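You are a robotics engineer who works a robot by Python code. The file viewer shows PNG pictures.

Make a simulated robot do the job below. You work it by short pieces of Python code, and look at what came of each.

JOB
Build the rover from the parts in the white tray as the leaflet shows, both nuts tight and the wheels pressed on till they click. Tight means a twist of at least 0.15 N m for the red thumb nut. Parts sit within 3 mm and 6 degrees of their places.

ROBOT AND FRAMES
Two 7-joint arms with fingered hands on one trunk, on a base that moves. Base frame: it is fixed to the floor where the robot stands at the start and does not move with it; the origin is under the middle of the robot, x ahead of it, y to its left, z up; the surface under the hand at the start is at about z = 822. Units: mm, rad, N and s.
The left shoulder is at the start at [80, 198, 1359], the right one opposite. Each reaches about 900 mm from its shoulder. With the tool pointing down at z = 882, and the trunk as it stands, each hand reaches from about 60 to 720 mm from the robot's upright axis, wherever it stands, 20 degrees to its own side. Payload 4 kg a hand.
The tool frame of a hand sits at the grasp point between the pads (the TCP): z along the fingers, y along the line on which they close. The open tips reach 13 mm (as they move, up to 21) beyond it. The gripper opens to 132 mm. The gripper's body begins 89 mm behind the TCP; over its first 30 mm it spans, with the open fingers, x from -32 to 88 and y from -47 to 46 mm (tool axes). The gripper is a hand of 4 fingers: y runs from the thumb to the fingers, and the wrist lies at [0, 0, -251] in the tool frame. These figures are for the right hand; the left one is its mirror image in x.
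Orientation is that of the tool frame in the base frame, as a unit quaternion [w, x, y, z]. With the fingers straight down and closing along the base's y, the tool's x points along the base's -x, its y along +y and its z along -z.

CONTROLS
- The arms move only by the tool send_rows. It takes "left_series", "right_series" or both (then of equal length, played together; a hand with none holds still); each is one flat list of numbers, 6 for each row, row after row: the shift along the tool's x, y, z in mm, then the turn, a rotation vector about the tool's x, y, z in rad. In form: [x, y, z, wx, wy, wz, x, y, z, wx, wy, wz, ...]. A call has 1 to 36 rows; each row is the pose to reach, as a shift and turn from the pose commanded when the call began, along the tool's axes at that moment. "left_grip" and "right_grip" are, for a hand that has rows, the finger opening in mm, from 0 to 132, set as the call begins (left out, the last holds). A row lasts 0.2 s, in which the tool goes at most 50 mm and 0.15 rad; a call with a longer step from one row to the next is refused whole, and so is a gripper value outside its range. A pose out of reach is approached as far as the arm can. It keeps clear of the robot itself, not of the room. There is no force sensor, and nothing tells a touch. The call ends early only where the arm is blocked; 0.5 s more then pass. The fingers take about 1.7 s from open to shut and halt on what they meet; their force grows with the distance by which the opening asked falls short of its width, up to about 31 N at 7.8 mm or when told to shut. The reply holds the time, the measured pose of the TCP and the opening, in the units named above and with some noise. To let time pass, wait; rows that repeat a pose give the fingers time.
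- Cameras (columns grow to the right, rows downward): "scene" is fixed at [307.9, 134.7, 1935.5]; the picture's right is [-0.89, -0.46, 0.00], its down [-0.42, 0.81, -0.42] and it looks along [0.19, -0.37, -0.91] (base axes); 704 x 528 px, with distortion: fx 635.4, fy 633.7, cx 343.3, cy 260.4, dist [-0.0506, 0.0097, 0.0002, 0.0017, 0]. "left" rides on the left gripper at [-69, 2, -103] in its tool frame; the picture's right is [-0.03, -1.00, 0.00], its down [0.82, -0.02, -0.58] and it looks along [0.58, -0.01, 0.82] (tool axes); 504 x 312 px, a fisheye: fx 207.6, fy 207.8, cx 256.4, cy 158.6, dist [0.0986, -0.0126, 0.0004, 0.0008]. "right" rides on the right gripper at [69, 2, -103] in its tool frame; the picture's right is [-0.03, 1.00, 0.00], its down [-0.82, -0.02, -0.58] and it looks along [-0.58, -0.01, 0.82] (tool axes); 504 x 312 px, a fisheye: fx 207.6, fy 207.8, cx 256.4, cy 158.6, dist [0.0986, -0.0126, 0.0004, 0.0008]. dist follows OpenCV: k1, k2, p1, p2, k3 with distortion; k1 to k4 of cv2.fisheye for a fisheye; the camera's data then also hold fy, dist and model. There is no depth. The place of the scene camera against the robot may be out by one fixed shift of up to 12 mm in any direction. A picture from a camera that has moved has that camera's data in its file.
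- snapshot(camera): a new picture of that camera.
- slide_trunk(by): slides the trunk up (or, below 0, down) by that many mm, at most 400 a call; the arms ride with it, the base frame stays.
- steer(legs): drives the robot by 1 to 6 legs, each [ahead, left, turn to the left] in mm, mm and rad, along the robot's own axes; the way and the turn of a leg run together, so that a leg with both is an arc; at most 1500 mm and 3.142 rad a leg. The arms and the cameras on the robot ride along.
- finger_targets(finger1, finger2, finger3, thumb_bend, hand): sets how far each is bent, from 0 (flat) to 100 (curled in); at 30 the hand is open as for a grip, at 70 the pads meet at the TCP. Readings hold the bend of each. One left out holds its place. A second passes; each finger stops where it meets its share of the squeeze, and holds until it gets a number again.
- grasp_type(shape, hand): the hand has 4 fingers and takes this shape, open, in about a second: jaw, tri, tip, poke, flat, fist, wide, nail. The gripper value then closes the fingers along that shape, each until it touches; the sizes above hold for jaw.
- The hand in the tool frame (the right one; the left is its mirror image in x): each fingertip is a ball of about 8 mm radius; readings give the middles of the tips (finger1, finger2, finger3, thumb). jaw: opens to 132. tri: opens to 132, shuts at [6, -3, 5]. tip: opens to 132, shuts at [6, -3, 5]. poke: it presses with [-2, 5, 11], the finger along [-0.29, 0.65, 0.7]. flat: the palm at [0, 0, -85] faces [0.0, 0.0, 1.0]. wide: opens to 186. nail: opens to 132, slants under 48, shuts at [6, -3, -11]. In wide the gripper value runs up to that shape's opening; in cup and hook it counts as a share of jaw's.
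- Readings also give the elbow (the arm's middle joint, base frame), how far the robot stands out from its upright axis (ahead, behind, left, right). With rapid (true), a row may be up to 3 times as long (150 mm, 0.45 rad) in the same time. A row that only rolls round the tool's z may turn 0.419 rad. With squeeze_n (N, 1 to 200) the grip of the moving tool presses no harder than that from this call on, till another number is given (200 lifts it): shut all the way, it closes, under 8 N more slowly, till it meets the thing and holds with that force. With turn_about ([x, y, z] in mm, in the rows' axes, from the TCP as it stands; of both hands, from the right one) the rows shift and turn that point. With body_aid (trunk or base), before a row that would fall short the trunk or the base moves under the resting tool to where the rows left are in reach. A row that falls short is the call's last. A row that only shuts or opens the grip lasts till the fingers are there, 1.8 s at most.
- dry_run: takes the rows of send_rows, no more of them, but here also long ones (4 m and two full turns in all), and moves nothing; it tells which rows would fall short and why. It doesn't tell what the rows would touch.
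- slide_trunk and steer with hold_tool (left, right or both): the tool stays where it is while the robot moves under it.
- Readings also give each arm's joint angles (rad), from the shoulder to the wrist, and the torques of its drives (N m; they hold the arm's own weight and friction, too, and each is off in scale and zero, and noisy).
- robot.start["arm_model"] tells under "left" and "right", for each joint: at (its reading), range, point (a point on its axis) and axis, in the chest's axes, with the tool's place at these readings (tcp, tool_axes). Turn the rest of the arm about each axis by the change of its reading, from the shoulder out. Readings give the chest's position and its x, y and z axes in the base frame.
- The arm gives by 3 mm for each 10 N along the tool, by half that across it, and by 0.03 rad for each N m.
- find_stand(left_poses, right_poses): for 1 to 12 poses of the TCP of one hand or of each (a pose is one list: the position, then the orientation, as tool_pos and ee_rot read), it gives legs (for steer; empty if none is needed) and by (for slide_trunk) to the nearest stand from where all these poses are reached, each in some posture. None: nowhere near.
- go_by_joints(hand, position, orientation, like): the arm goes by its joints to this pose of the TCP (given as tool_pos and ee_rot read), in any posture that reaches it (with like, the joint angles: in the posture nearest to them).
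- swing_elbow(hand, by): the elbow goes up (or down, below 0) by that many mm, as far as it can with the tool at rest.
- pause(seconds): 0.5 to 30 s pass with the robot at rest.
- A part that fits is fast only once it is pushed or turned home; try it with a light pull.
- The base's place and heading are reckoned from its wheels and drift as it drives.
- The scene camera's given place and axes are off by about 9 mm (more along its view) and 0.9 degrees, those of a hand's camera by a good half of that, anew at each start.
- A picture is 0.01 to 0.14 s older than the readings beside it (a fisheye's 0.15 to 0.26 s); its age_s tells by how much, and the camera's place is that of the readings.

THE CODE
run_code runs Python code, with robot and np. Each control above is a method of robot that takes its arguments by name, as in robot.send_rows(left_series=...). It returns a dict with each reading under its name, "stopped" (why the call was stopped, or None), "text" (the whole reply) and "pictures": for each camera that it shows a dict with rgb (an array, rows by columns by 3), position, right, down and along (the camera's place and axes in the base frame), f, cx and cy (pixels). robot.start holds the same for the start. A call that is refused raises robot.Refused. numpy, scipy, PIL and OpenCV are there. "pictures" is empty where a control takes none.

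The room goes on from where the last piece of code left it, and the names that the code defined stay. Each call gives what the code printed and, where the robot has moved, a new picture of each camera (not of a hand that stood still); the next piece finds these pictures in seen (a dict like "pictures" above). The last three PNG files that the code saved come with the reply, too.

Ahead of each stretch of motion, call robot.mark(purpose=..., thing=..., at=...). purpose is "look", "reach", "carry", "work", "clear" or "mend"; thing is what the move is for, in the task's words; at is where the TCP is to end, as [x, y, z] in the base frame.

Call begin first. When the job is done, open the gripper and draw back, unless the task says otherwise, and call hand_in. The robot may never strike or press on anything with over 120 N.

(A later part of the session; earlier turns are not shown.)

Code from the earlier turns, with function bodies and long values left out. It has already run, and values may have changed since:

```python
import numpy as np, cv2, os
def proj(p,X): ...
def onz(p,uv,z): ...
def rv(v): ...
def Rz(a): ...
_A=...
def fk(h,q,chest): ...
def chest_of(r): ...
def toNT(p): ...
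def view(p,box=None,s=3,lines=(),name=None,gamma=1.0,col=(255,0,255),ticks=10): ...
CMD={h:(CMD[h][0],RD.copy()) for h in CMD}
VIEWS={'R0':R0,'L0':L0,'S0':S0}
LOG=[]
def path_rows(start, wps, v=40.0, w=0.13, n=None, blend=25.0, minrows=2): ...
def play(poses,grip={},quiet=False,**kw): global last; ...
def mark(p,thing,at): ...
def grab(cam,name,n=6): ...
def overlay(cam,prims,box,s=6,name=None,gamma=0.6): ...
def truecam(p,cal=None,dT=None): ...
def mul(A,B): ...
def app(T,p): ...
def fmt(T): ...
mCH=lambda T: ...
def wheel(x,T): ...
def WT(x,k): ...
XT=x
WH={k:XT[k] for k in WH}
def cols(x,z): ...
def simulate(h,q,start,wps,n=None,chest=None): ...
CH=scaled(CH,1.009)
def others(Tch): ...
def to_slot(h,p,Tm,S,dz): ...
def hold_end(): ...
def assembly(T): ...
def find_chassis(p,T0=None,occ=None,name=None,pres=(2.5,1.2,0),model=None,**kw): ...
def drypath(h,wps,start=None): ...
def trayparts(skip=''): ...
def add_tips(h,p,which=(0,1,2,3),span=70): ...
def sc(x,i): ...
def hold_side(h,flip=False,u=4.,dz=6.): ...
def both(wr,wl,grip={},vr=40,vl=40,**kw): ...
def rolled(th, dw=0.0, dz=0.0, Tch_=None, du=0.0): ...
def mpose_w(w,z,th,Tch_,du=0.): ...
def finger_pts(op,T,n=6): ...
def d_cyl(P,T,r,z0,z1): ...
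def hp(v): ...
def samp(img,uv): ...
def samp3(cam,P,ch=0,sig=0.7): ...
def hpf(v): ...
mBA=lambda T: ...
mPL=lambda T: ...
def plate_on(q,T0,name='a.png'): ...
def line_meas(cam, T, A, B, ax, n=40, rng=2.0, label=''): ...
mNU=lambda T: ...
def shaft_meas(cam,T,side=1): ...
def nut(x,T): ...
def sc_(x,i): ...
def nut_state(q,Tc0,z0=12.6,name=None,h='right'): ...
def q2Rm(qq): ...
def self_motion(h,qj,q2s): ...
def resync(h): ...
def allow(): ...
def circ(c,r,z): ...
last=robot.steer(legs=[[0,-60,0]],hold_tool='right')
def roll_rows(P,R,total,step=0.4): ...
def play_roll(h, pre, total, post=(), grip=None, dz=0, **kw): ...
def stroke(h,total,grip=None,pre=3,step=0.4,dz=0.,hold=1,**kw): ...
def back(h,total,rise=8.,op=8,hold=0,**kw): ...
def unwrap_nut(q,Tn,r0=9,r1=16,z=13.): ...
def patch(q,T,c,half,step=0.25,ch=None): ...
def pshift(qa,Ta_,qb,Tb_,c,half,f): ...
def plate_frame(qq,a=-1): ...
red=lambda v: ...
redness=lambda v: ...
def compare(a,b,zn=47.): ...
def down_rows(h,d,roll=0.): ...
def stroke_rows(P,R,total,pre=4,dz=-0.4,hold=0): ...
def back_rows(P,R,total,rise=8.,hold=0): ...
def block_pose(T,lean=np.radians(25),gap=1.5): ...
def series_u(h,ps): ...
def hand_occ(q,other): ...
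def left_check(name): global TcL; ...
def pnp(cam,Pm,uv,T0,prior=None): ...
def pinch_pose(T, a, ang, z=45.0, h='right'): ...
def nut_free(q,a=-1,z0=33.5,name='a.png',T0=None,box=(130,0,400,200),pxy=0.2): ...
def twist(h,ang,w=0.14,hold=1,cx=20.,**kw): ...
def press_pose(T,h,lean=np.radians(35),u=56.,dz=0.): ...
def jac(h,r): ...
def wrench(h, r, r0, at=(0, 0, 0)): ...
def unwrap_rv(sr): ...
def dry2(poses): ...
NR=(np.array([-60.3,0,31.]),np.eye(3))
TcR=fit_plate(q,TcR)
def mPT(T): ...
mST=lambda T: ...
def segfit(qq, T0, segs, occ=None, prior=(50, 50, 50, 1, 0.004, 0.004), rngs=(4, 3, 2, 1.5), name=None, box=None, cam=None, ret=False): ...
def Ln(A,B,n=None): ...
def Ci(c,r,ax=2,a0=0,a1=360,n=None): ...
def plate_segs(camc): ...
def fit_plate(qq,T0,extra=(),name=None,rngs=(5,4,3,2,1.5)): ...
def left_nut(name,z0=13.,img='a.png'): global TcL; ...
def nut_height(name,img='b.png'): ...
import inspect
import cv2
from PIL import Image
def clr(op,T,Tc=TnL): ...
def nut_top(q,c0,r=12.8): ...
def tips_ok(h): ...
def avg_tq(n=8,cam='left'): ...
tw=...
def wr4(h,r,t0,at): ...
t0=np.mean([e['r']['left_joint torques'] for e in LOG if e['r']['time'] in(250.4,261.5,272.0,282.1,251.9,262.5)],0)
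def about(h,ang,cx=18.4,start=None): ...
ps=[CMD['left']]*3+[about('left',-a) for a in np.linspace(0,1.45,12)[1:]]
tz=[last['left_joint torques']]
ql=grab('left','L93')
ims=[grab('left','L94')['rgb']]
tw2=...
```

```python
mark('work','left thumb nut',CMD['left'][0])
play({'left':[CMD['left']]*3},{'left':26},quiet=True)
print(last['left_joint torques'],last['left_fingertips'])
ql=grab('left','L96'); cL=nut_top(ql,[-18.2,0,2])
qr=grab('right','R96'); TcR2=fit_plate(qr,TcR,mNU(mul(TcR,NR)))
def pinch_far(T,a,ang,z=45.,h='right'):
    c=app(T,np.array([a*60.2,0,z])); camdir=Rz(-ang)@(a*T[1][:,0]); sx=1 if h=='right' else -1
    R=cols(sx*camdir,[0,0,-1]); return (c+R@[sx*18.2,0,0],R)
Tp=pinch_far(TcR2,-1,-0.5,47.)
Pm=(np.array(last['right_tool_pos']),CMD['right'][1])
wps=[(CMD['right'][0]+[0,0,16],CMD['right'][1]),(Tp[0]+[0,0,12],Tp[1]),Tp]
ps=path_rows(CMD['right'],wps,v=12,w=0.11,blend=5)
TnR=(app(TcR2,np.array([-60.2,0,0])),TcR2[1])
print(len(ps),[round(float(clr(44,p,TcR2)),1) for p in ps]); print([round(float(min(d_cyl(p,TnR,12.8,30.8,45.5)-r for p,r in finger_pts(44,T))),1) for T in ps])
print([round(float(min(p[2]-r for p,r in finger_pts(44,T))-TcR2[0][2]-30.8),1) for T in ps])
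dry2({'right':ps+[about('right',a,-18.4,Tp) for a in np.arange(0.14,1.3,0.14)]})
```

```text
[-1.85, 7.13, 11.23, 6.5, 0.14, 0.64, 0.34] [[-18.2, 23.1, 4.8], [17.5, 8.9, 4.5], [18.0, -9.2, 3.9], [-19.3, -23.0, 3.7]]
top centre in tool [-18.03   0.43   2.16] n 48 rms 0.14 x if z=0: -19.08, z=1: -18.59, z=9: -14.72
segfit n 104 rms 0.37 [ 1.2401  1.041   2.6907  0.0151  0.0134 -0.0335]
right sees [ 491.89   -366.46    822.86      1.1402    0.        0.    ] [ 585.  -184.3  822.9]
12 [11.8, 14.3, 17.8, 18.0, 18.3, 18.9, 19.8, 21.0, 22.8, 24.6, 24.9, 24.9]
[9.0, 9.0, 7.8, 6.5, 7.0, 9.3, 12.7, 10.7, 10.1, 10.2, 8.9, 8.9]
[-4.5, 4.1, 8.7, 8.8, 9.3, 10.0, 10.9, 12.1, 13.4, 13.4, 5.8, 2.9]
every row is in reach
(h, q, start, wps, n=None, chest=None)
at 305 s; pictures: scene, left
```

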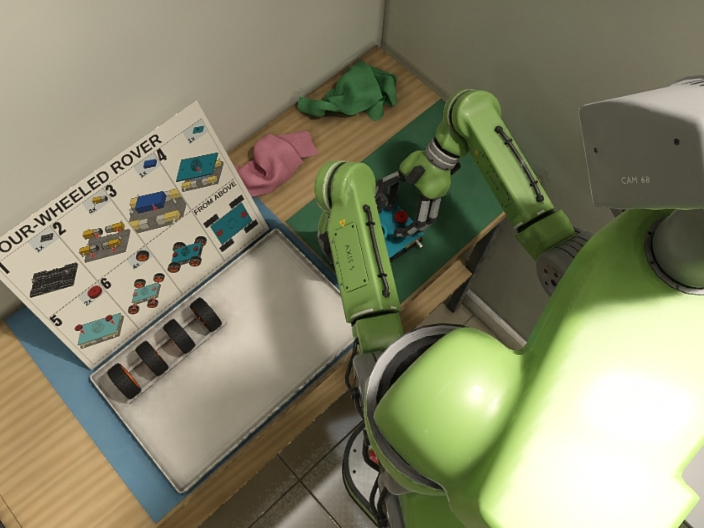

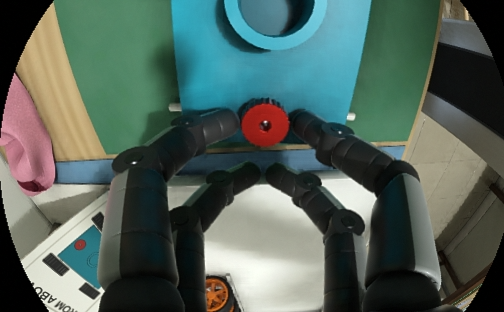

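```python
TcR2=(np.array([492.9,-367.9,820.5]),Rz(1.130))
Tp=pinch_far(TcR2,-1,-0.5,48.)
wps=[(CMD['right'][0]+[0,0,17],CMD['right'][1]),(Tp[0]+[0,0,12],Tp[1]),Tp]
ps=path_rows(CMD['right'],wps,v=12,w=0.11,blend=5)
qs,worst,mg=simulate('right',last['right_joint angles'],CMD['right'],wps+[about('right',0.7,-18.4,Tp)],chest=chest_of(last)); print(qs[[0,len(qs)//2,-1]].round(2),worst)
mark('reach','right thumb nut',Tp[0])
play({'right':[CMD['right']]*4+ps+[ps[-1]],'left':[CMD['left']]},{'left':0},squeeze_n=30)
print(last['left_fingertips'],last['right_joint torques'],allow())
qr=grab('right','R97'); cR=nut_top(qr,[-18.2,0,3]); view(qr,(190,110,340,240),7,name='a.png',gamma=0.6)
fit_plate(qr,TcR2,mNU(mul(TcR2,NR)));
```

```text
[[ 0.24 -0.51  0.9   1.42  1.49 -2.33 -2.26]
 [-0.1  -0.45  0.93  1.46  1.   -2.52 -2.44]
 [-0.1  -0.58  1.07  1.38  0.9  -2.38 -1.84]] 0.000588973056687728
right NT [ 587.  -260.7  870. ] err [-0.1  1.3  1.5] rot [-0.003  0.003  0.   ] open 44.5 q [-0.11 -0.41  0.83  1.52  1.   -2.53 -2.43]
left NT [ 596.1 -108.1  865.3] err [ 0.3 -0.7  0.2] rot [-0.003  0.005 -0.004] open 13.0 q [-0.55 -0.45  1.43  0.69  0.7  -2.06  1.15]
t 308.9 stopped None chest z 1336.5
[[-18.9, 16.7, 3.5], [18.3, 3.9, 5.3], [17.2, -4.8, 5.5], [-17.6, -17.1, 3.9]] [0.45, 5.76, 9.95, 5.69, 0.02, -0.06, 0.04] [('left', [4.538, -1.92]), ('right', [5.76, -0.873])]
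top centre in tool [-18.08   1.19   5.45] n 48 rms 0.08 x if z=0: -13.69, z=1: -14.49, z=9: -20.94
segfit n 207 rms 0.26 [ 0.0918 -0.2401 -0.3866 -0.003   0.0024 -0.0015]
right sees [ 493.2   -367.98   820.11     1.127    0.       0.   ] [ 586.8 -185.3  820.1]
at 309 s; pictures: scene, right, left, a.png
```

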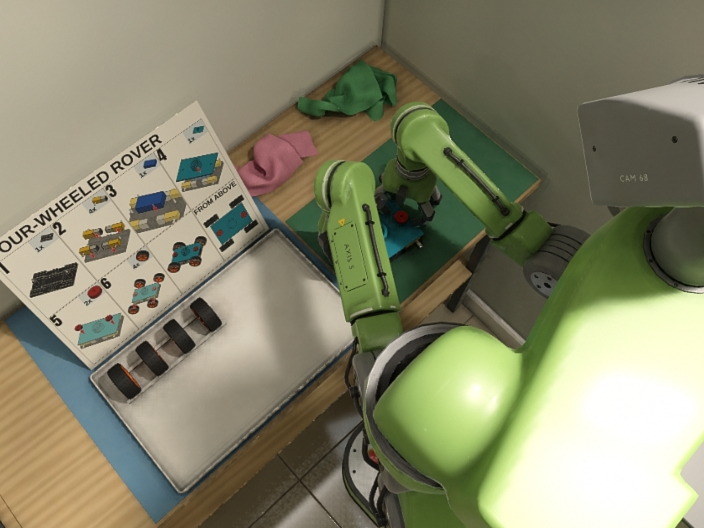

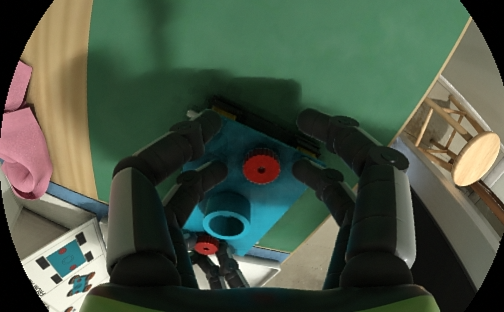

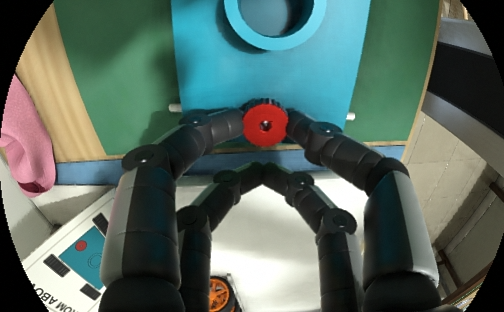

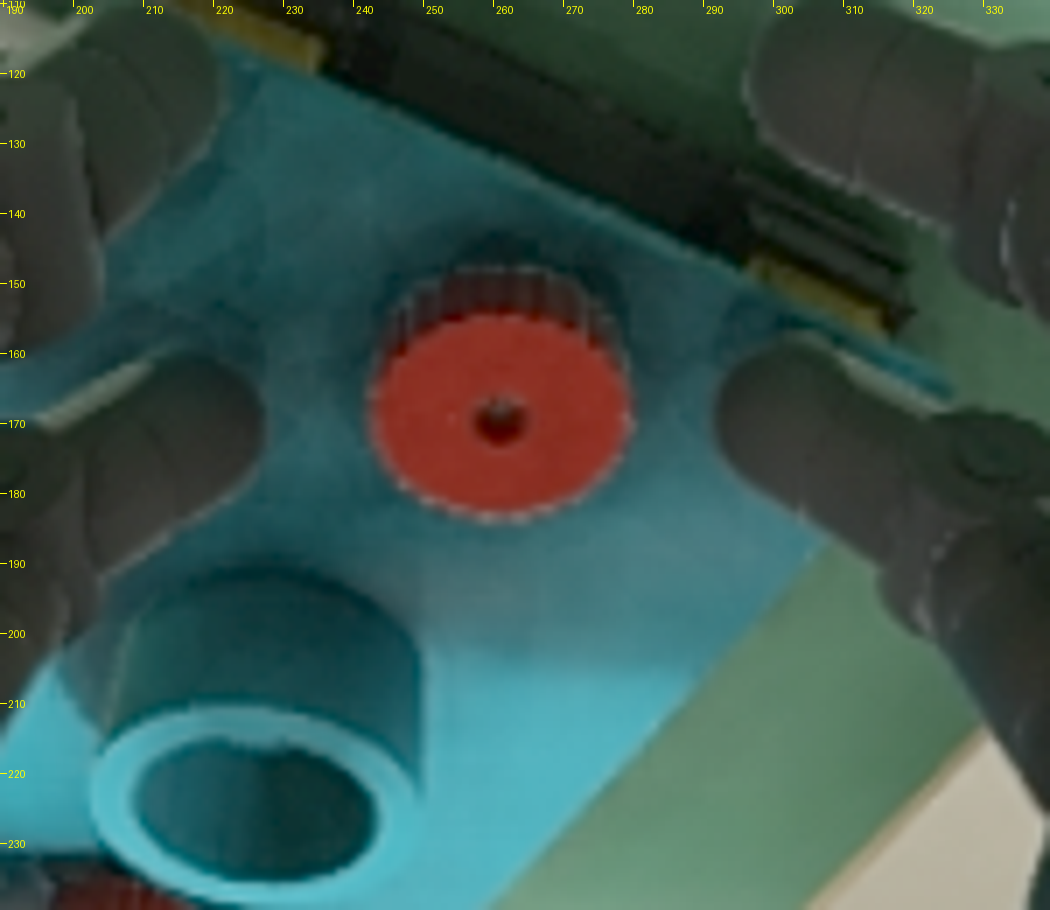

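```python
def tips_far(h):
    f=np.array(last[h+'_fingertips']); return np.linalg.norm(f[1]-f[2])
P,R=CMD['right']; P1=P+R@[0.2,1.0,3.4]; mark('work','right thumb nut',P1)
tR=[last['right_joint torques']]
play({'right':[(P+(P1-P)*0.6,R)]+[(P1,R)]*7},{'right':0},quiet=True,squeeze_n=30)
print(last['right_fingertips'],last['right_joint torques'],tips_far('right'))
qr=grab('right','R98'); nut_top(qr,[-18.2,0,2]); ims=[qr['rgb']]; tw3=0
t0R=np.array(tR[0]); t0R[6]=0.07
for i in range(4):
    tq=twist('right',0.14,cx=-18.2,hold=1); tw3+=0.14; d=tips_far('right'); x=wr4('right',last,t0R,(-18.2,0,5))[0]; print('   tw %.2f dq %.2f pair %.1f'%(tw3,tq-0.07,d),x)
    ims.append(grab('right','R99')['rgb'])
    if x[3]>0.33 or d<31.5: break
Image.fromarray(np.hstack([cv2.resize((255*(im[138:198,230:290]/255.)**0.6).astype(np.uint8),None,fx=5.3,fy=5.3,interpolation=cv2.INTER_CUBIC) for im in ims])).save('a.png')
```

```text
[[17.8, 7.2, 3.4], [-18.0, 16.9, 3.8], [-18.4, -17.6, 4.2], [19.4, -2.6, 3.5]] [-0.24, 6.32, 9.71, 5.81, -0.09, -0.04, 0.1] 34.50463736948992
top centre in tool [-18.69  -0.33   1.02] n 48 rms 0.09 x if z=0: -17.83, z=1: -18.67, z=9: -25.42
t 311.8 None R [0.66, 6.9, 10.81, 6.06, -0.58, -0.54, 0.17] L [-1.29, 7.38, 11.6, 6.18, -0.34, 0.45, 0.45] tips [17.8, 7.2, 3.4] [18.8, -2.0, 4.3] roll err -0.0058
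   tw 0.14 dq 0.10 pair 34.5 [ 2.32  0.63 -2.38  0.1 ]
t 312.6 None R [0.93, 5.18, 9.32, 5.58, -0.66, -0.49, 0.2] L [-1.5, 7.46, 10.71, 5.94, -0.23, 0.56, 0.45] tips [17.8, 7.2, 3.4] [18.8, -2.0, 4.3] roll err -0.0026
   tw 0.28 dq 0.13 pair 34.5 [2.3  0.62 0.8  0.14]
t 313.1 None R [0.52, 4.63, 9.66, 5.06, -0.01, -0.28, 0.3] L [-1.75, 7.74, 10.84, 6.3, -0.06, 0.86, 0.46] tips [17.8, 7.2, 3.4] [18.8, -2.0, 4.3] roll err -0.0110
   tw 0.42 dq 0.23 pair 34.5 [ 0.15  2.84 -0.84  0.28]
t 314.0 None R [0.41, 5.38, 9.77, 5.54, 0.04, 0.13, 0.29] L [-1.65, 7.52, 10.54, 6.43, -0.03, 0.7, 0.45] tips [17.8, 7.2, 3.4] [18.8, -2.0, 4.3] roll err -0.0050
   tw 0.56 dq 0.22 pair 34.1 [-0.45  0.31  0.45  0.23]
at 314 s; pictures: scene, right, a.png
```

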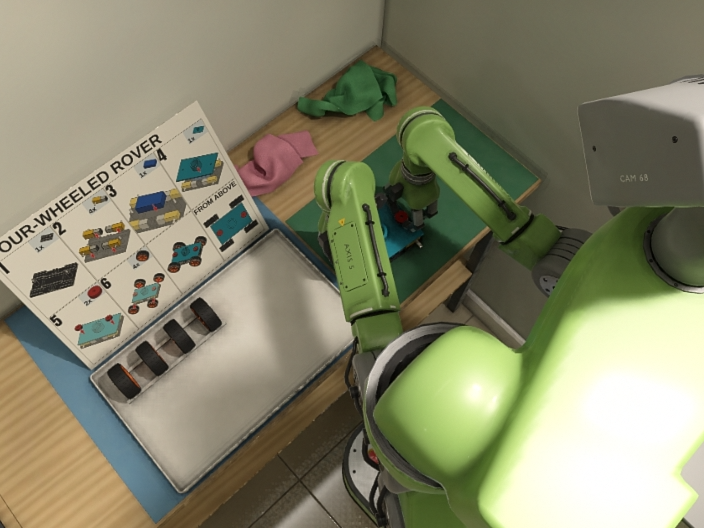

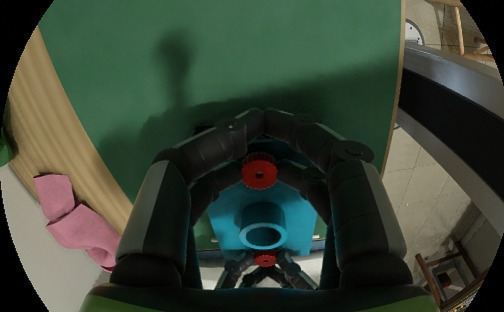

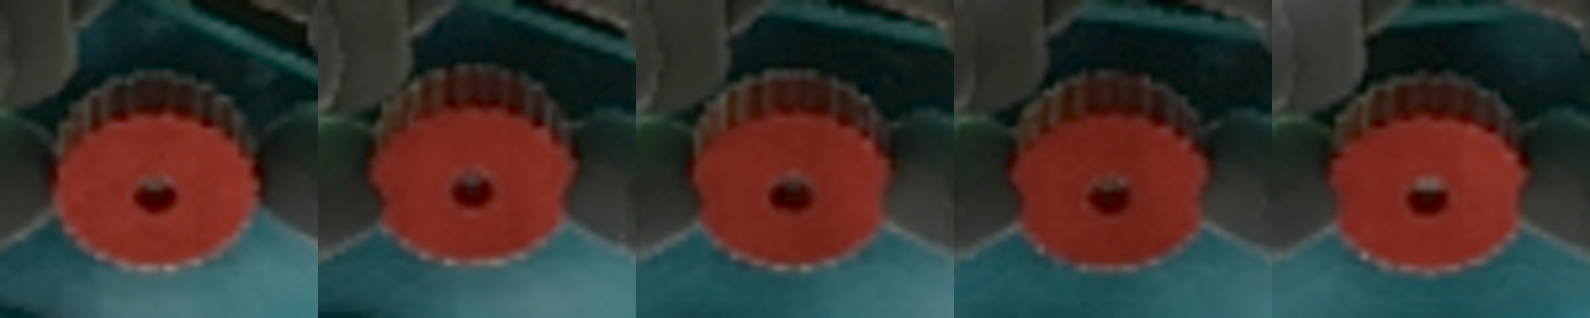

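```python
ims=ims[-1:]
for i in range(2):
    tq=twist('right',0.14,cx=-18.2,hold=1); tw3+=0.14; d=tips_far('right'); x=wr4('right',last,t0R,(-18.2,0,5))[0]; print('   tw %.2f dq %.2f pair %.1f'%(tw3,tq-0.07,d),x)
    ims.append(grab('right','R99')['rgb'])
    if x[3]>0.36 or d<31.5: break
Image.fromarray(np.hstack([cv2.resize((255*(im[138:198,230:290]/255.)**0.6).astype(np.uint8),None,fx=8,fy=8,interpolation=cv2.INTER_CUBIC) for im in ims])).save('a.png')
```

```text
t 314.6 None R [0.1, 5.03, 9.83, 5.59, -0.04, 0.3, 0.42] L [-2.42, 7.34, 10.57, 5.98, 0.07, 0.59, 0.4] tips [17.8, 7.2, 3.4] [18.8, -2.0, 4.3] roll err -0.0098
   tw 0.70 dq 0.35 pair 34.1 [-0.7   0.19  0.81  0.36]
t 315.1 None R [0.79, 4.73, 9.9, 5.54, 0.06, 0.29, 0.4] L [-2.49, 8.23, 10.41, 5.36, -0.06, 0.61, 0.55] tips [17.8, 7.2, 3.4] [18.8, -2.0, 4.3] roll err -0.0111
   tw 0.84 dq 0.33 pair 34.1 [-0.54  0.6   0.6   0.35]
at 315 s; pictures: scene, right, a.png
```

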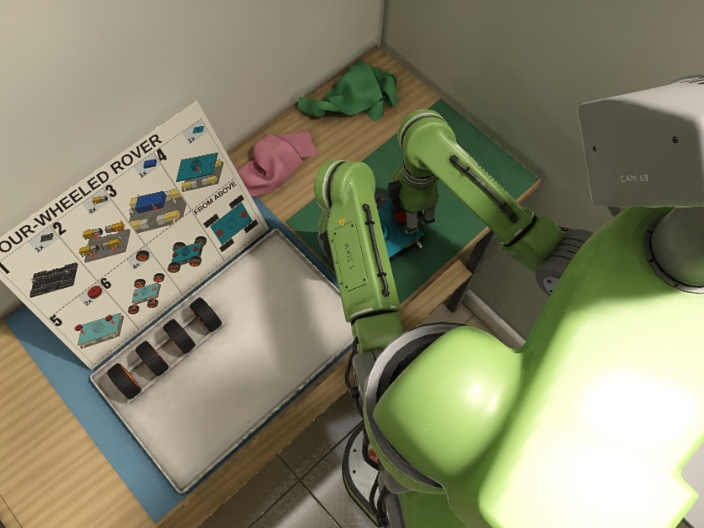

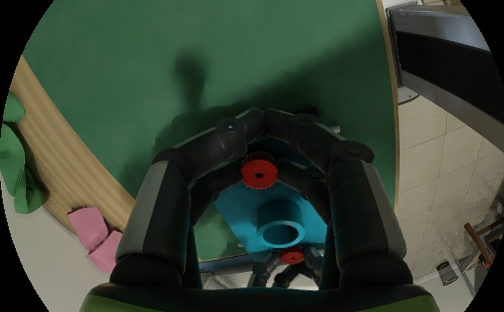

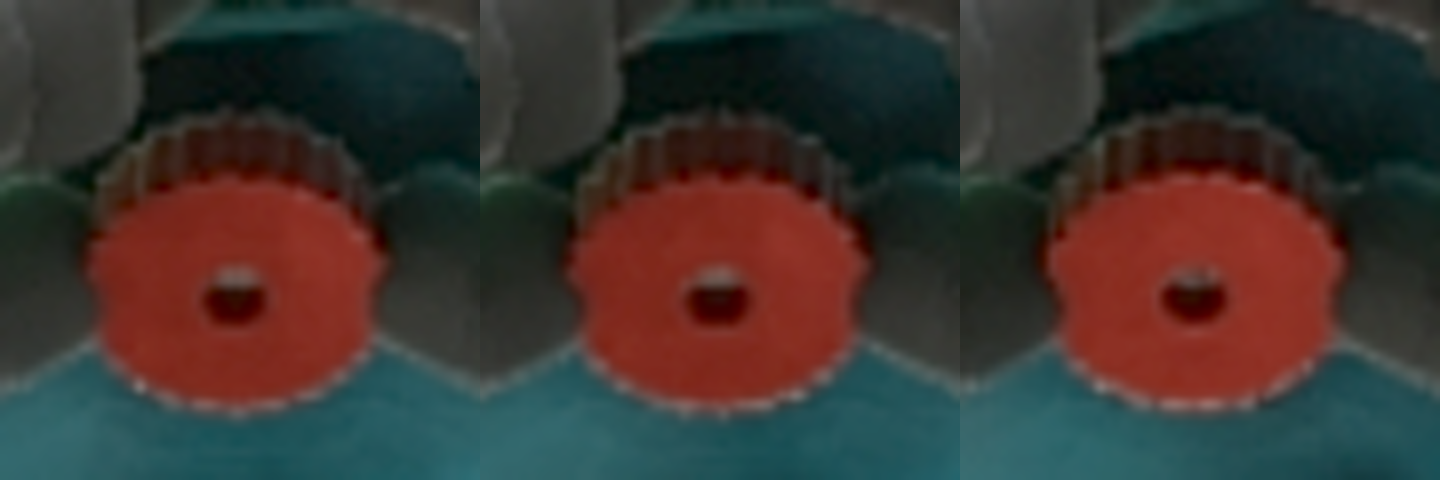

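```python
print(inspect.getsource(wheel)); print(WH); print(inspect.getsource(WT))
for w_ in('W1','W2','W3','W4'): T=WT(XT,w_); print(w_,toNT(T[0]).round(1),toNT(T[1][:,2]).round(3))
c=WT(XT,'W3')[0]
out=[]
for k,q in VIEWS.items():
    try:
        cam=truecam(q) if q.get('cam') in('left','right') else None
        if cam is None: continue
        uv=proj(cam,np.array([WT(XT,w_)[0] for w_ in('W1','W4')])); d=np.linalg.norm(np.array(cam['position'])-c)
        ins=((uv[:,0]>10)&(uv[:,0]<494)&(uv[:,1]>10)&(uv[:,1]<302))
        if ins.any() and d<450: out.append((round(d),k,toNT(np.array(cam['position'])).round(0),uv.round(0).tolist()))
    except Exception as e: pass
for o in sorted(out,key=lambda o:o[0])[:30]: print(o)
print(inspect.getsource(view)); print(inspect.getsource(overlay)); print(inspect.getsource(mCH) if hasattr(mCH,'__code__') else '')
```

```text
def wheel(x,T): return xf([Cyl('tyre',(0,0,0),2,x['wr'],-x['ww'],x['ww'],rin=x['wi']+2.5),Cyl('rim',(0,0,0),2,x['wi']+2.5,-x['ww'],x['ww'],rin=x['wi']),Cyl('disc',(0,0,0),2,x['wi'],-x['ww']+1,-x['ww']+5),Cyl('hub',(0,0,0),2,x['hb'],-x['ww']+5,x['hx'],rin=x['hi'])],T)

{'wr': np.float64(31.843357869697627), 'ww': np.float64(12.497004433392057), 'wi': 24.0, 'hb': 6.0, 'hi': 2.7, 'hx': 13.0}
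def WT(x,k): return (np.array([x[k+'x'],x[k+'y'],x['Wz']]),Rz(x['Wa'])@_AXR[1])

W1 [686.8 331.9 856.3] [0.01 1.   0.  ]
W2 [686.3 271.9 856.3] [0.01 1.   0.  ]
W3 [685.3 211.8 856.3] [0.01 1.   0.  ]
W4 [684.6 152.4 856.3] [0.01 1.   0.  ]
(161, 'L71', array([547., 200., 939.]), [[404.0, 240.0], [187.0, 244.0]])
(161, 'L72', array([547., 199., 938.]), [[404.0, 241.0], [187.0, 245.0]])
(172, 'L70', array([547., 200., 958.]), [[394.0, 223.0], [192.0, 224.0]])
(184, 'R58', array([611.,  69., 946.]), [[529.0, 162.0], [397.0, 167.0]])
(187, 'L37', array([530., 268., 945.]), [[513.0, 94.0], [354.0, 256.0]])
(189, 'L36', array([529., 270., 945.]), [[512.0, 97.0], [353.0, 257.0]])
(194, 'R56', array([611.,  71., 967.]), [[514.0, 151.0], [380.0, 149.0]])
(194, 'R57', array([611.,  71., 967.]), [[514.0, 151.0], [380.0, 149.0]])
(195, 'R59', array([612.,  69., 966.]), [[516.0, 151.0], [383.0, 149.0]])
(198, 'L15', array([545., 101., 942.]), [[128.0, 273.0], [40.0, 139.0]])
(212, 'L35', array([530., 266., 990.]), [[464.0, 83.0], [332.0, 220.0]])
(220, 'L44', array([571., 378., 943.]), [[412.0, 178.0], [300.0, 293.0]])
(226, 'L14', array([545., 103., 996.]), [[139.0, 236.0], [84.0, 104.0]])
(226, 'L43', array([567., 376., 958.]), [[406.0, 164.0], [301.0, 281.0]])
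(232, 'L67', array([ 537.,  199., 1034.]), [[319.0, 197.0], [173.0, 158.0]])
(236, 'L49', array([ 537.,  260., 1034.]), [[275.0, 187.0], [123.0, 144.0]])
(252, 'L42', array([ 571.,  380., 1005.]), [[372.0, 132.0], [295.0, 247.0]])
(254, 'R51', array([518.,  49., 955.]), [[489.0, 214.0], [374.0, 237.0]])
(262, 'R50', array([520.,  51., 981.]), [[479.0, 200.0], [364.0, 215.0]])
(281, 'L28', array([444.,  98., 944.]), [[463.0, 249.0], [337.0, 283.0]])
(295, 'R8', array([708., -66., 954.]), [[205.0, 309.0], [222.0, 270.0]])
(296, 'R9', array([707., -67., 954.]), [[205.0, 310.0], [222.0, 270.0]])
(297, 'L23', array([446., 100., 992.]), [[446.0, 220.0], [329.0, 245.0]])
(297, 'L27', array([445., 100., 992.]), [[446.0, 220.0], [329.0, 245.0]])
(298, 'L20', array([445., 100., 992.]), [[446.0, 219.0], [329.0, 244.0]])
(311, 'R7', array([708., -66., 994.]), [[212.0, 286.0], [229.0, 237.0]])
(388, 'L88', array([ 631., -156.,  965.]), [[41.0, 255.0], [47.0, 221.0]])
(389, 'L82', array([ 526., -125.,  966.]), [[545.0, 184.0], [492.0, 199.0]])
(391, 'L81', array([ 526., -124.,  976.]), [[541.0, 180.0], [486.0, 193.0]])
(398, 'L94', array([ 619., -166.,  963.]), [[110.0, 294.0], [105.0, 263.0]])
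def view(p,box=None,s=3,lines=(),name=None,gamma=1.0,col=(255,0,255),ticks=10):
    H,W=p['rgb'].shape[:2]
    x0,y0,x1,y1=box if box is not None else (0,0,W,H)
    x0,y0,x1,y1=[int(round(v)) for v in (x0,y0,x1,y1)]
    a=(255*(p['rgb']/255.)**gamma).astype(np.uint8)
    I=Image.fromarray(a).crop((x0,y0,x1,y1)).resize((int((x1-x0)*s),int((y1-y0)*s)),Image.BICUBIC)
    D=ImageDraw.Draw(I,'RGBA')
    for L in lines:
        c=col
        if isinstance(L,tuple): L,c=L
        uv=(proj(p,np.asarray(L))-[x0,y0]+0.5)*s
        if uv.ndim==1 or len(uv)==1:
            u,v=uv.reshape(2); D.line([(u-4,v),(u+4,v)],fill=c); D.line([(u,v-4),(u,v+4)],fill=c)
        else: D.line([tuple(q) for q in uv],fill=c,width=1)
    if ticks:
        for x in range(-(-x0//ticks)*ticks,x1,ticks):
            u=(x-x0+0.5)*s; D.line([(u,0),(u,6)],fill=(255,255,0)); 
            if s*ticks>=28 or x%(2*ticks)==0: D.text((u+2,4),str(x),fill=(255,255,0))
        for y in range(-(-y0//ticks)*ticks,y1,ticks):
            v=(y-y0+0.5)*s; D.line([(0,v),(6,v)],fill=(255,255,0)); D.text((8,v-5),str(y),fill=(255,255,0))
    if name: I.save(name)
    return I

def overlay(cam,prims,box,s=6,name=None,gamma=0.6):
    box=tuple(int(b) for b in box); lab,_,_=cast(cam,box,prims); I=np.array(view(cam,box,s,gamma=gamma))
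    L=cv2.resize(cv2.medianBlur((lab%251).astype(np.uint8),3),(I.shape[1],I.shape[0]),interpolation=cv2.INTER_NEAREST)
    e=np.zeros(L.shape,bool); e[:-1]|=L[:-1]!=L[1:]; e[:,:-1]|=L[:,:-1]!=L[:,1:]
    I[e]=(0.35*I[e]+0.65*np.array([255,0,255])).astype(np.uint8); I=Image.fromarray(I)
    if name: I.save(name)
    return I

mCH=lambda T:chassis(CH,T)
at 315 s; pictures: none, as the robot has not moved
```

```python
view(truecam(VIEWS['R58']),(350,90,504,240),7,name='a.png',gamma=0.7)
view(truecam(VIEWS['L44']),(270,120,470,312),6,name='b.png',gamma=0.7)
view(truecam(VIEWS['L71']),(130,180,450,312),4.5,name='c.png',gamma=0.7)
```

```text
at 315 s; pictures: a.png, b.png, c.png
```

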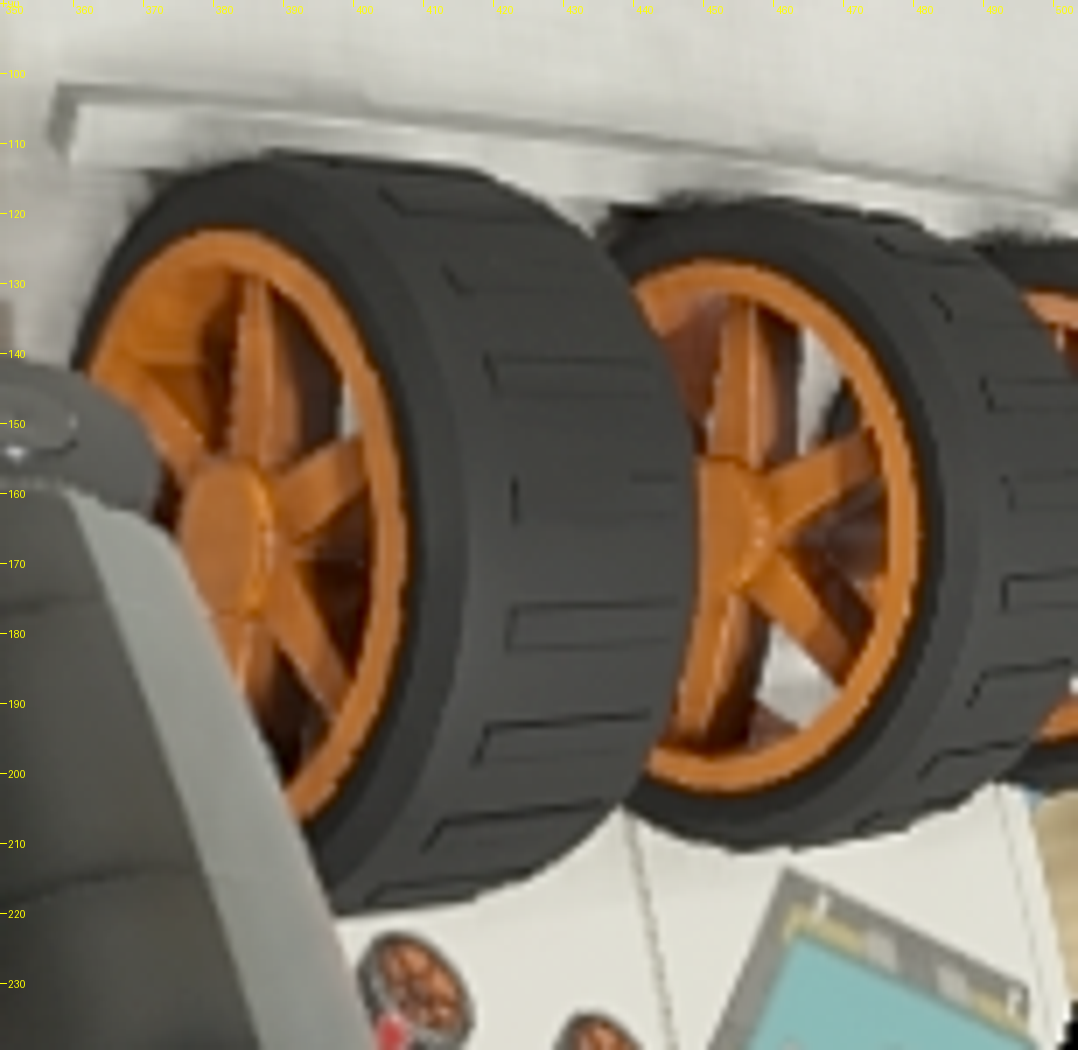

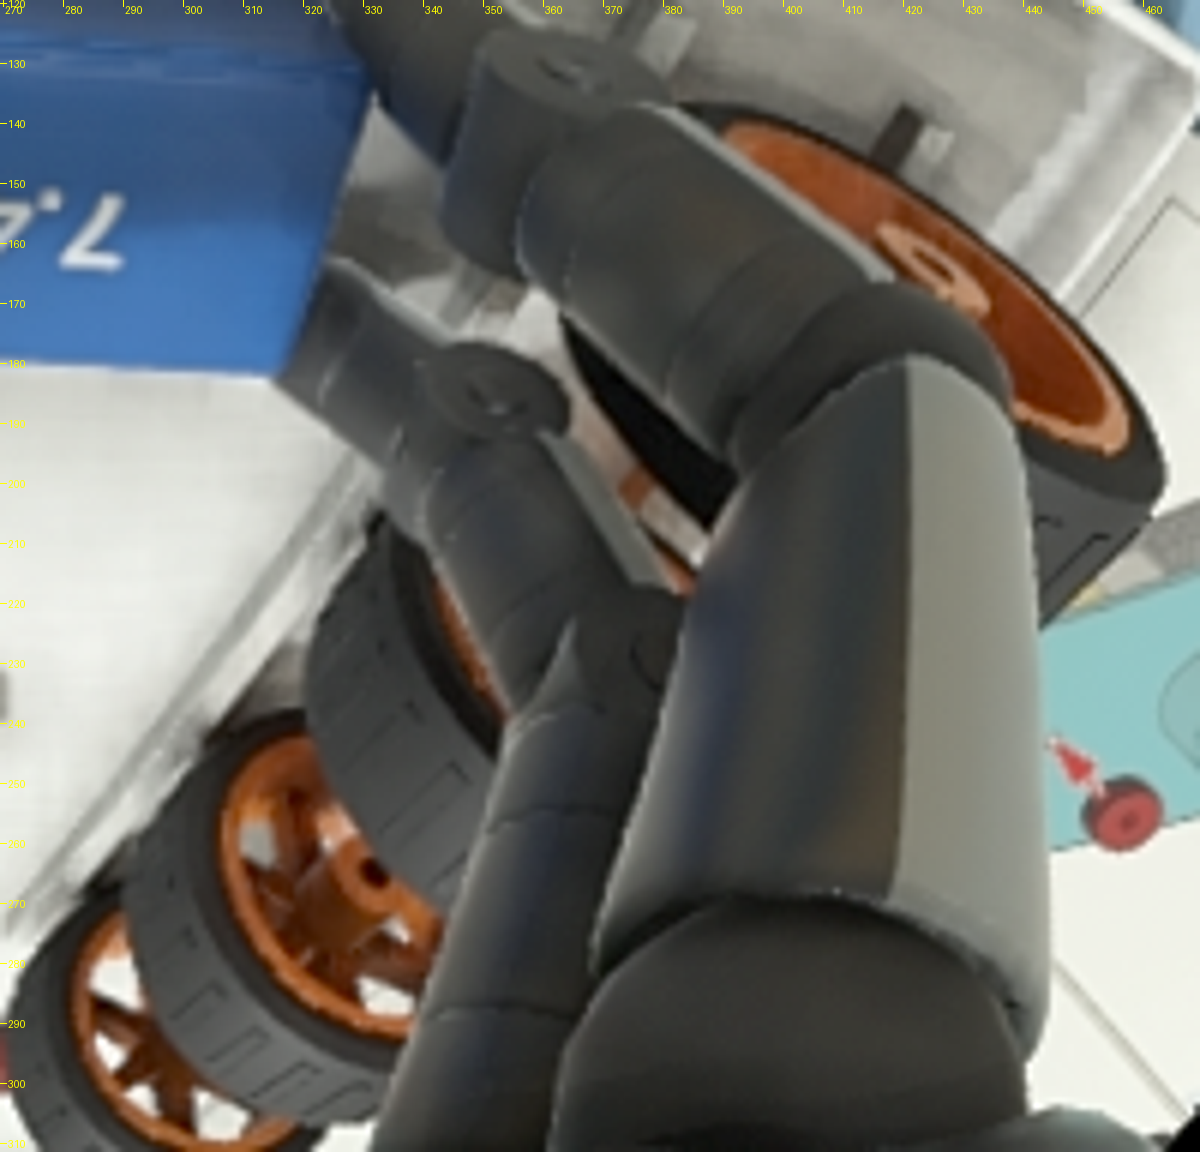

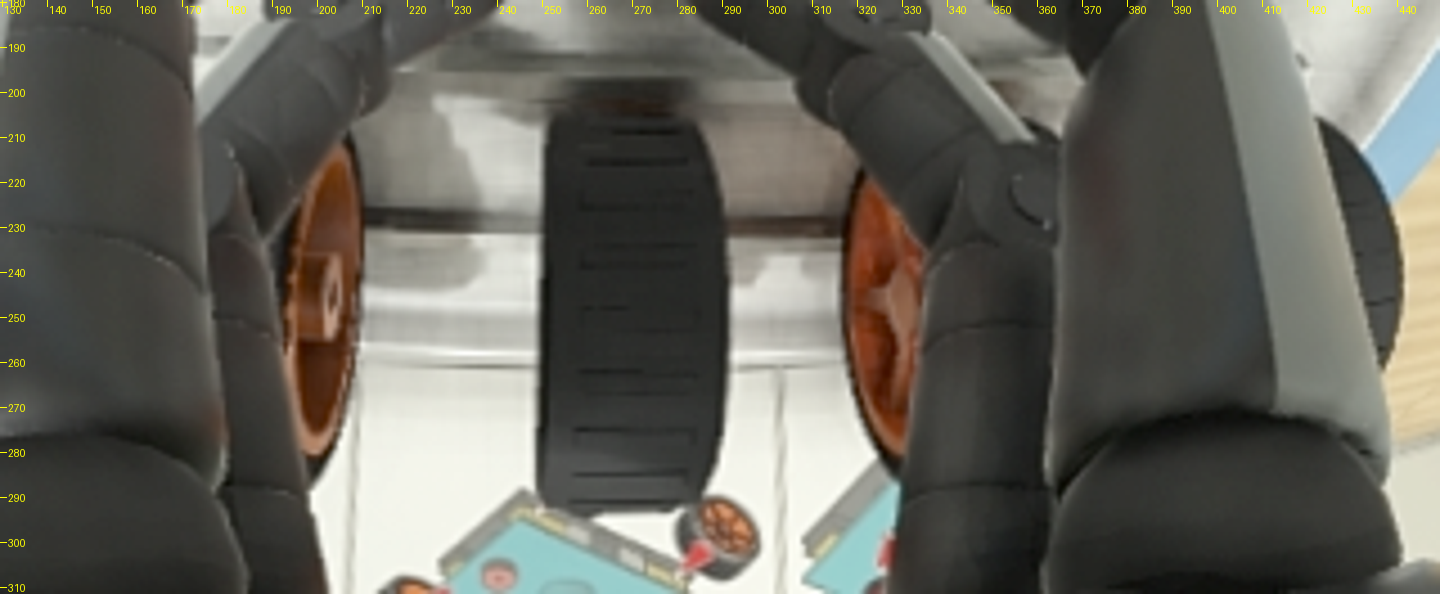

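```python
cam=truecam(VIEWS['R58']); view(cam,(345,92,400,125),22,name='a.png',gamma=0.8,ticks=5)
for uv in[(357.5,102),(355,109.5),(400,103.6),(450,109.5)]: print('floor',uv,toNT(np.ravel(onz(cam,uv,824.6))).round(1))
for z in(828,830,832,834):
    print(z,[toNT(np.ravel(onz(cam,uv,z))).round(1)[:2] for uv in[(360,105.5),(358,113.5),(400,107.3)]])
cam=truecam(VIEWS['L71'])
for uv in[(225,194.5),(225,227),(300,228.5)]: print('floor',uv,toNT(np.ravel(onz(cam,uv,824.6))).round(1))
for z in(828,830,832,834):
    print(z,[toNT(np.ravel(onz(cam,uv,z))).round(1)[:2] for uv in[(225,196.5),(225,201),(225,230.5),(300,232)]])
view(truecam(VIEWS['L70']),(200,160,340,260),9,name='b.png',gamma=0.8)
view(truecam(VIEWS['R7']),(170,200,280,312),9,name='c.png',gamma=0.8)
```

```text
floor (357.5, 102) [655.6 131.2 824.6]
floor (355, 109.5) [660.9 130.5 824.6]
floor (400, 103.6) [655.1 163.9 824.6]
floor (450, 109.5) [656.2 213.9 824.6]
828 [array([656.7, 131.7]), array([662.2, 131.5]), array([656.5, 162.1])]
830 [array([655.9, 130.6]), array([661.3, 130.4]), array([655.7, 160.5])]
832 [array([655.1, 129.5]), array([660.5, 129.4]), array([654.9, 158.9])]
834 [array([654.3, 128.5]), array([659.6, 128.3]), array([654.2, 157.3])]
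floor (225, 194.5) [661.5 179.5 824.6]
floor (225, 227) [703.5 176.7 824.6]
floor (300, 228.5) [704.3 245.5 824.6]
828 [array([660.3, 180. ]), array([665.2, 179.7]), array([704.1, 177. ]), array([705.1, 245.1])]
830 [array([658.2, 180.3]), array([663.1, 180. ]), array([701.3, 177.4]), array([702.2, 244.3])]
832 [array([656.2, 180.7]), array([661. , 180.4]), array([698.4, 177.8]), array([699.4, 243.4])]
834 [array([654.1, 181. ]), array([658.8, 180.7]), array([695.6, 178.2]), array([696.5, 242.6])]
at 315 s; pictures: a.png, b.png, c.png
```

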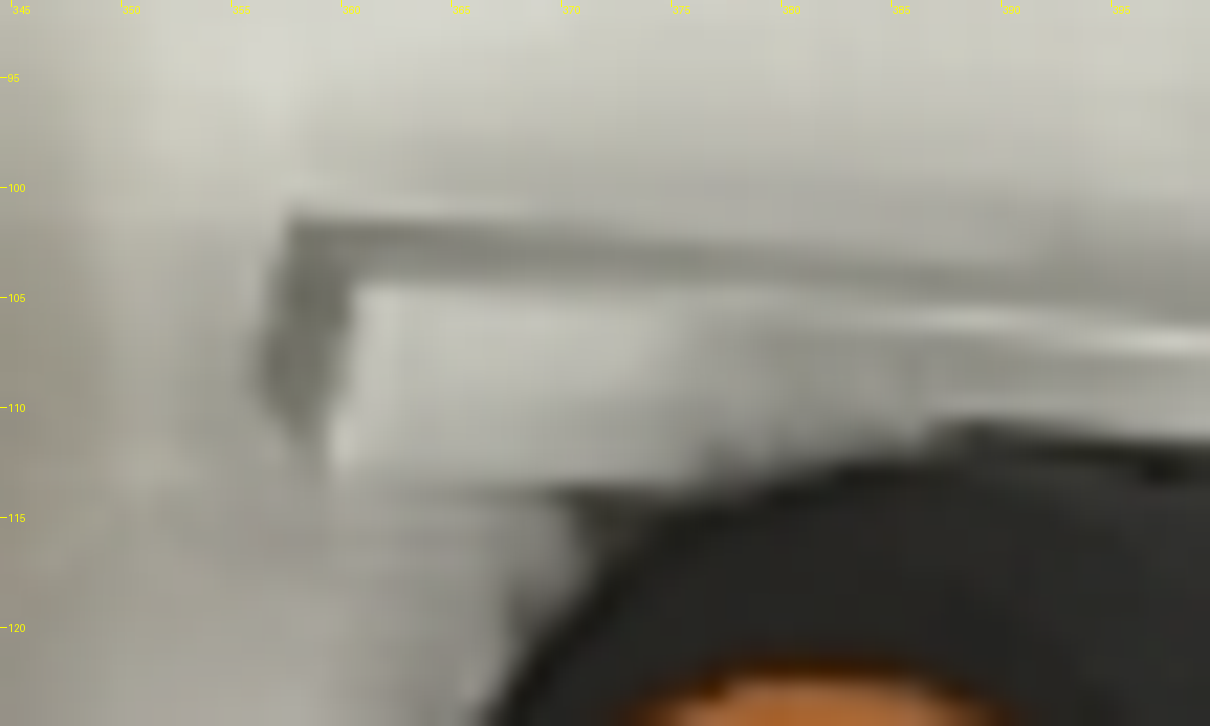

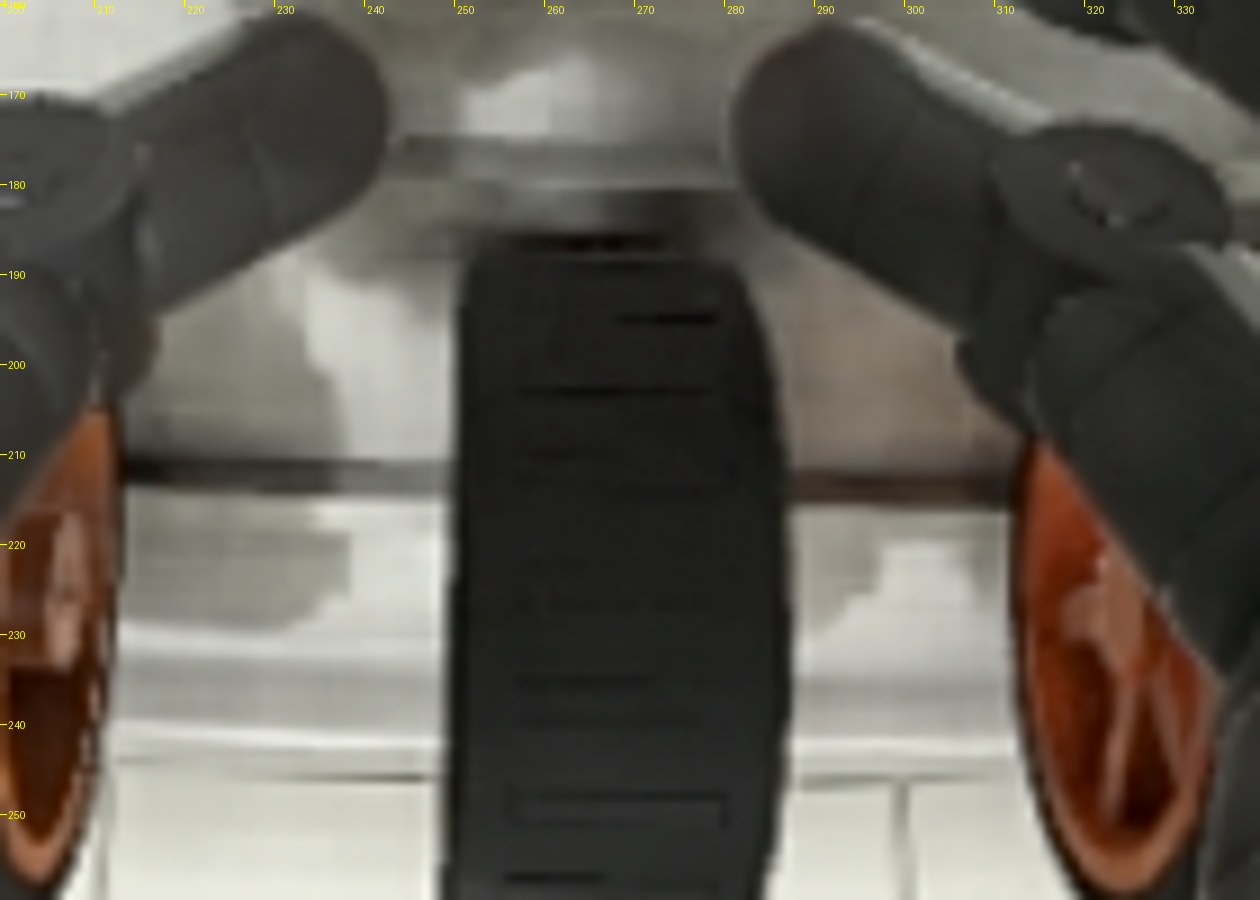

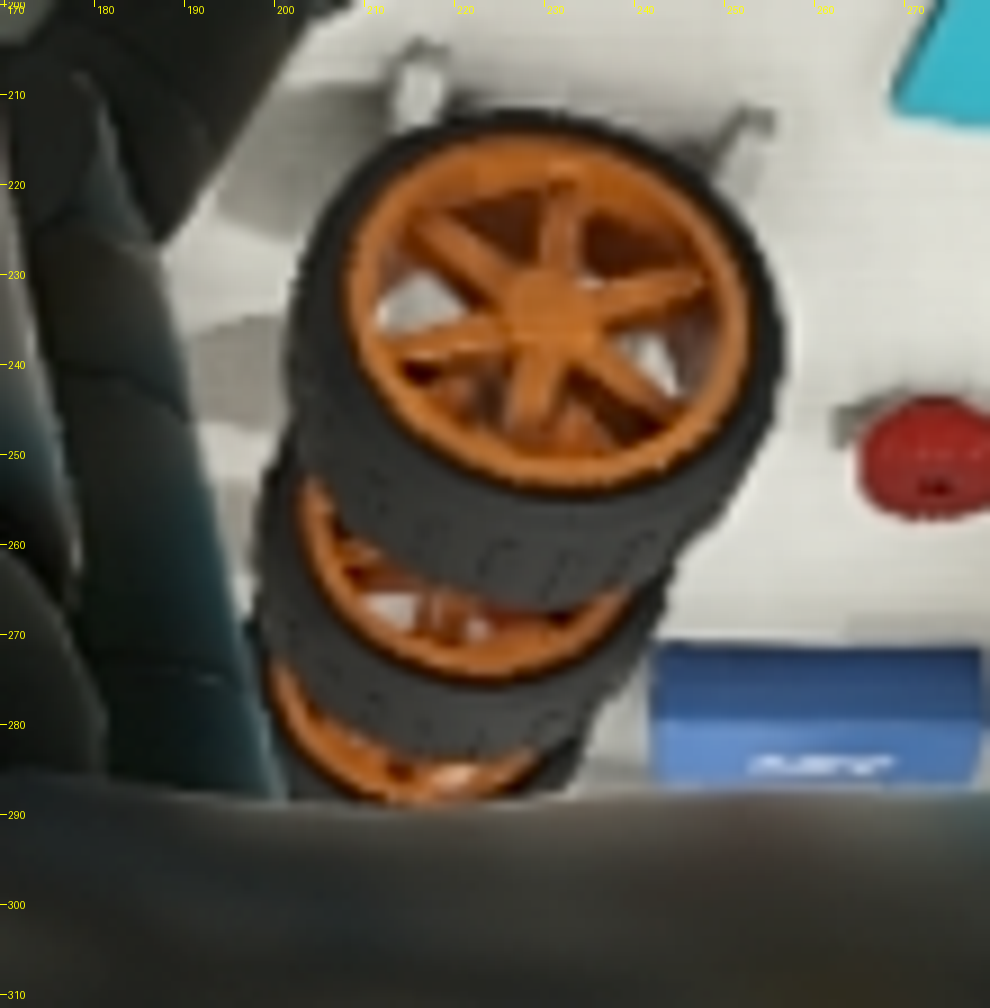

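```python
for h in('left','right'): print(h,_A[h]['rng'].round(2).tolist())
print(CH)
cam=truecam(VIEWS['L71'])
print('rear wall foot',toNT(np.ravel(onz(cam,(225,247),824.6))).round(1),[toNT(np.ravel(onz(cam,(225,257.5),z))).round(1) for z in(833,835,837)],[toNT(np.ravel(onz(cam,(225,261),z))).round(1) for z in(835,)])
cam=truecam(VIEWS['L70'])
print('rear wall foot',toNT(np.ravel(onz(cam,(230,232),824.6))).round(1),[toNT(np.ravel(onz(cam,(230,241.5),z))).round(1) for z in(833,835,837)],[toNT(np.ravel(onz(cam,(230,245.5),z))).round(1) for z in(835,)])
P,R,pts,axs=fk('right',np.array(last['right_joint angles']),chest_of(last)); print(np.array([toNT(p) for p in pts]).round(0))
```

```text
left [[-1.87, 1.87], [-1.15, 2.16], [-0.45, 1.66], [0.03, 2.57], [-2.86, 2.86], [-2.86, 2.86], [-3.0, 3.0]]
right [[-1.87, 1.87], [-1.15, 2.16], [-0.45, 1.66], [0.03, 2.57], [-2.86, 2.86], [-2.86, 2.86], [-3.0, 3.0]]
{'L': 77.693, 'W': np.float64(50.45266700475467), 'T': 4.0, 'wh': np.float64(11.013008966454377), 'wt': np.float64(2.498740037049105), 'ue': np.float64(73.63781871685995), 'us': np.float64(33.32080059394266), 'vc': np.float64(37.83758448355119), 'hw': np.float64(9.910093281847583), 'bl': np.float64(35.734608574266694), 'bw': np.float64(19.742536790554258), 'bh': np.float64(12.179250267885969), 'bt': np.float64(2.4290615098238715), 's0': np.float64(2.1111000051321853), 's1': np.float64(8.378997727401465), 'sw': np.float64(9.430622759002988), 'sh': np.float64(11.17550558912512), 'pu': np.float64(59.906516120245556), 'pr': np.float64(6.771567150049885), 'ph': np.float64(26.83028484326076), 'sr': np.float64(2.4708518645503545), 'st': np.float64(40.03156584024501)}
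rear wall foot [738.4 174.1 824.6] [array([745.3, 174.4, 833. ]), array([741.5, 174.9, 835. ]), array([737.8, 175.4, 837. ])] [array([749.2, 174.3, 835. ])]
rear wall foot [738.6 178.3 824.6] [array([744.5, 178.7, 833. ]), array([741.4, 179.1, 835. ]), array([738.2, 179.4, 837. ])] [array([749.5, 178.6, 835. ])]
[[ 255. -294. 1437.]
 [ 256. -294. 1337.]
 [ 168. -303. 1194.]
 [ 270. -292. 1056.]
 [ 374. -281. 1052.]
 [ 569. -260. 1118.]
 [ 570. -261. 1048.]]
at 315 s; pictures: none, as the robot has not moved
```

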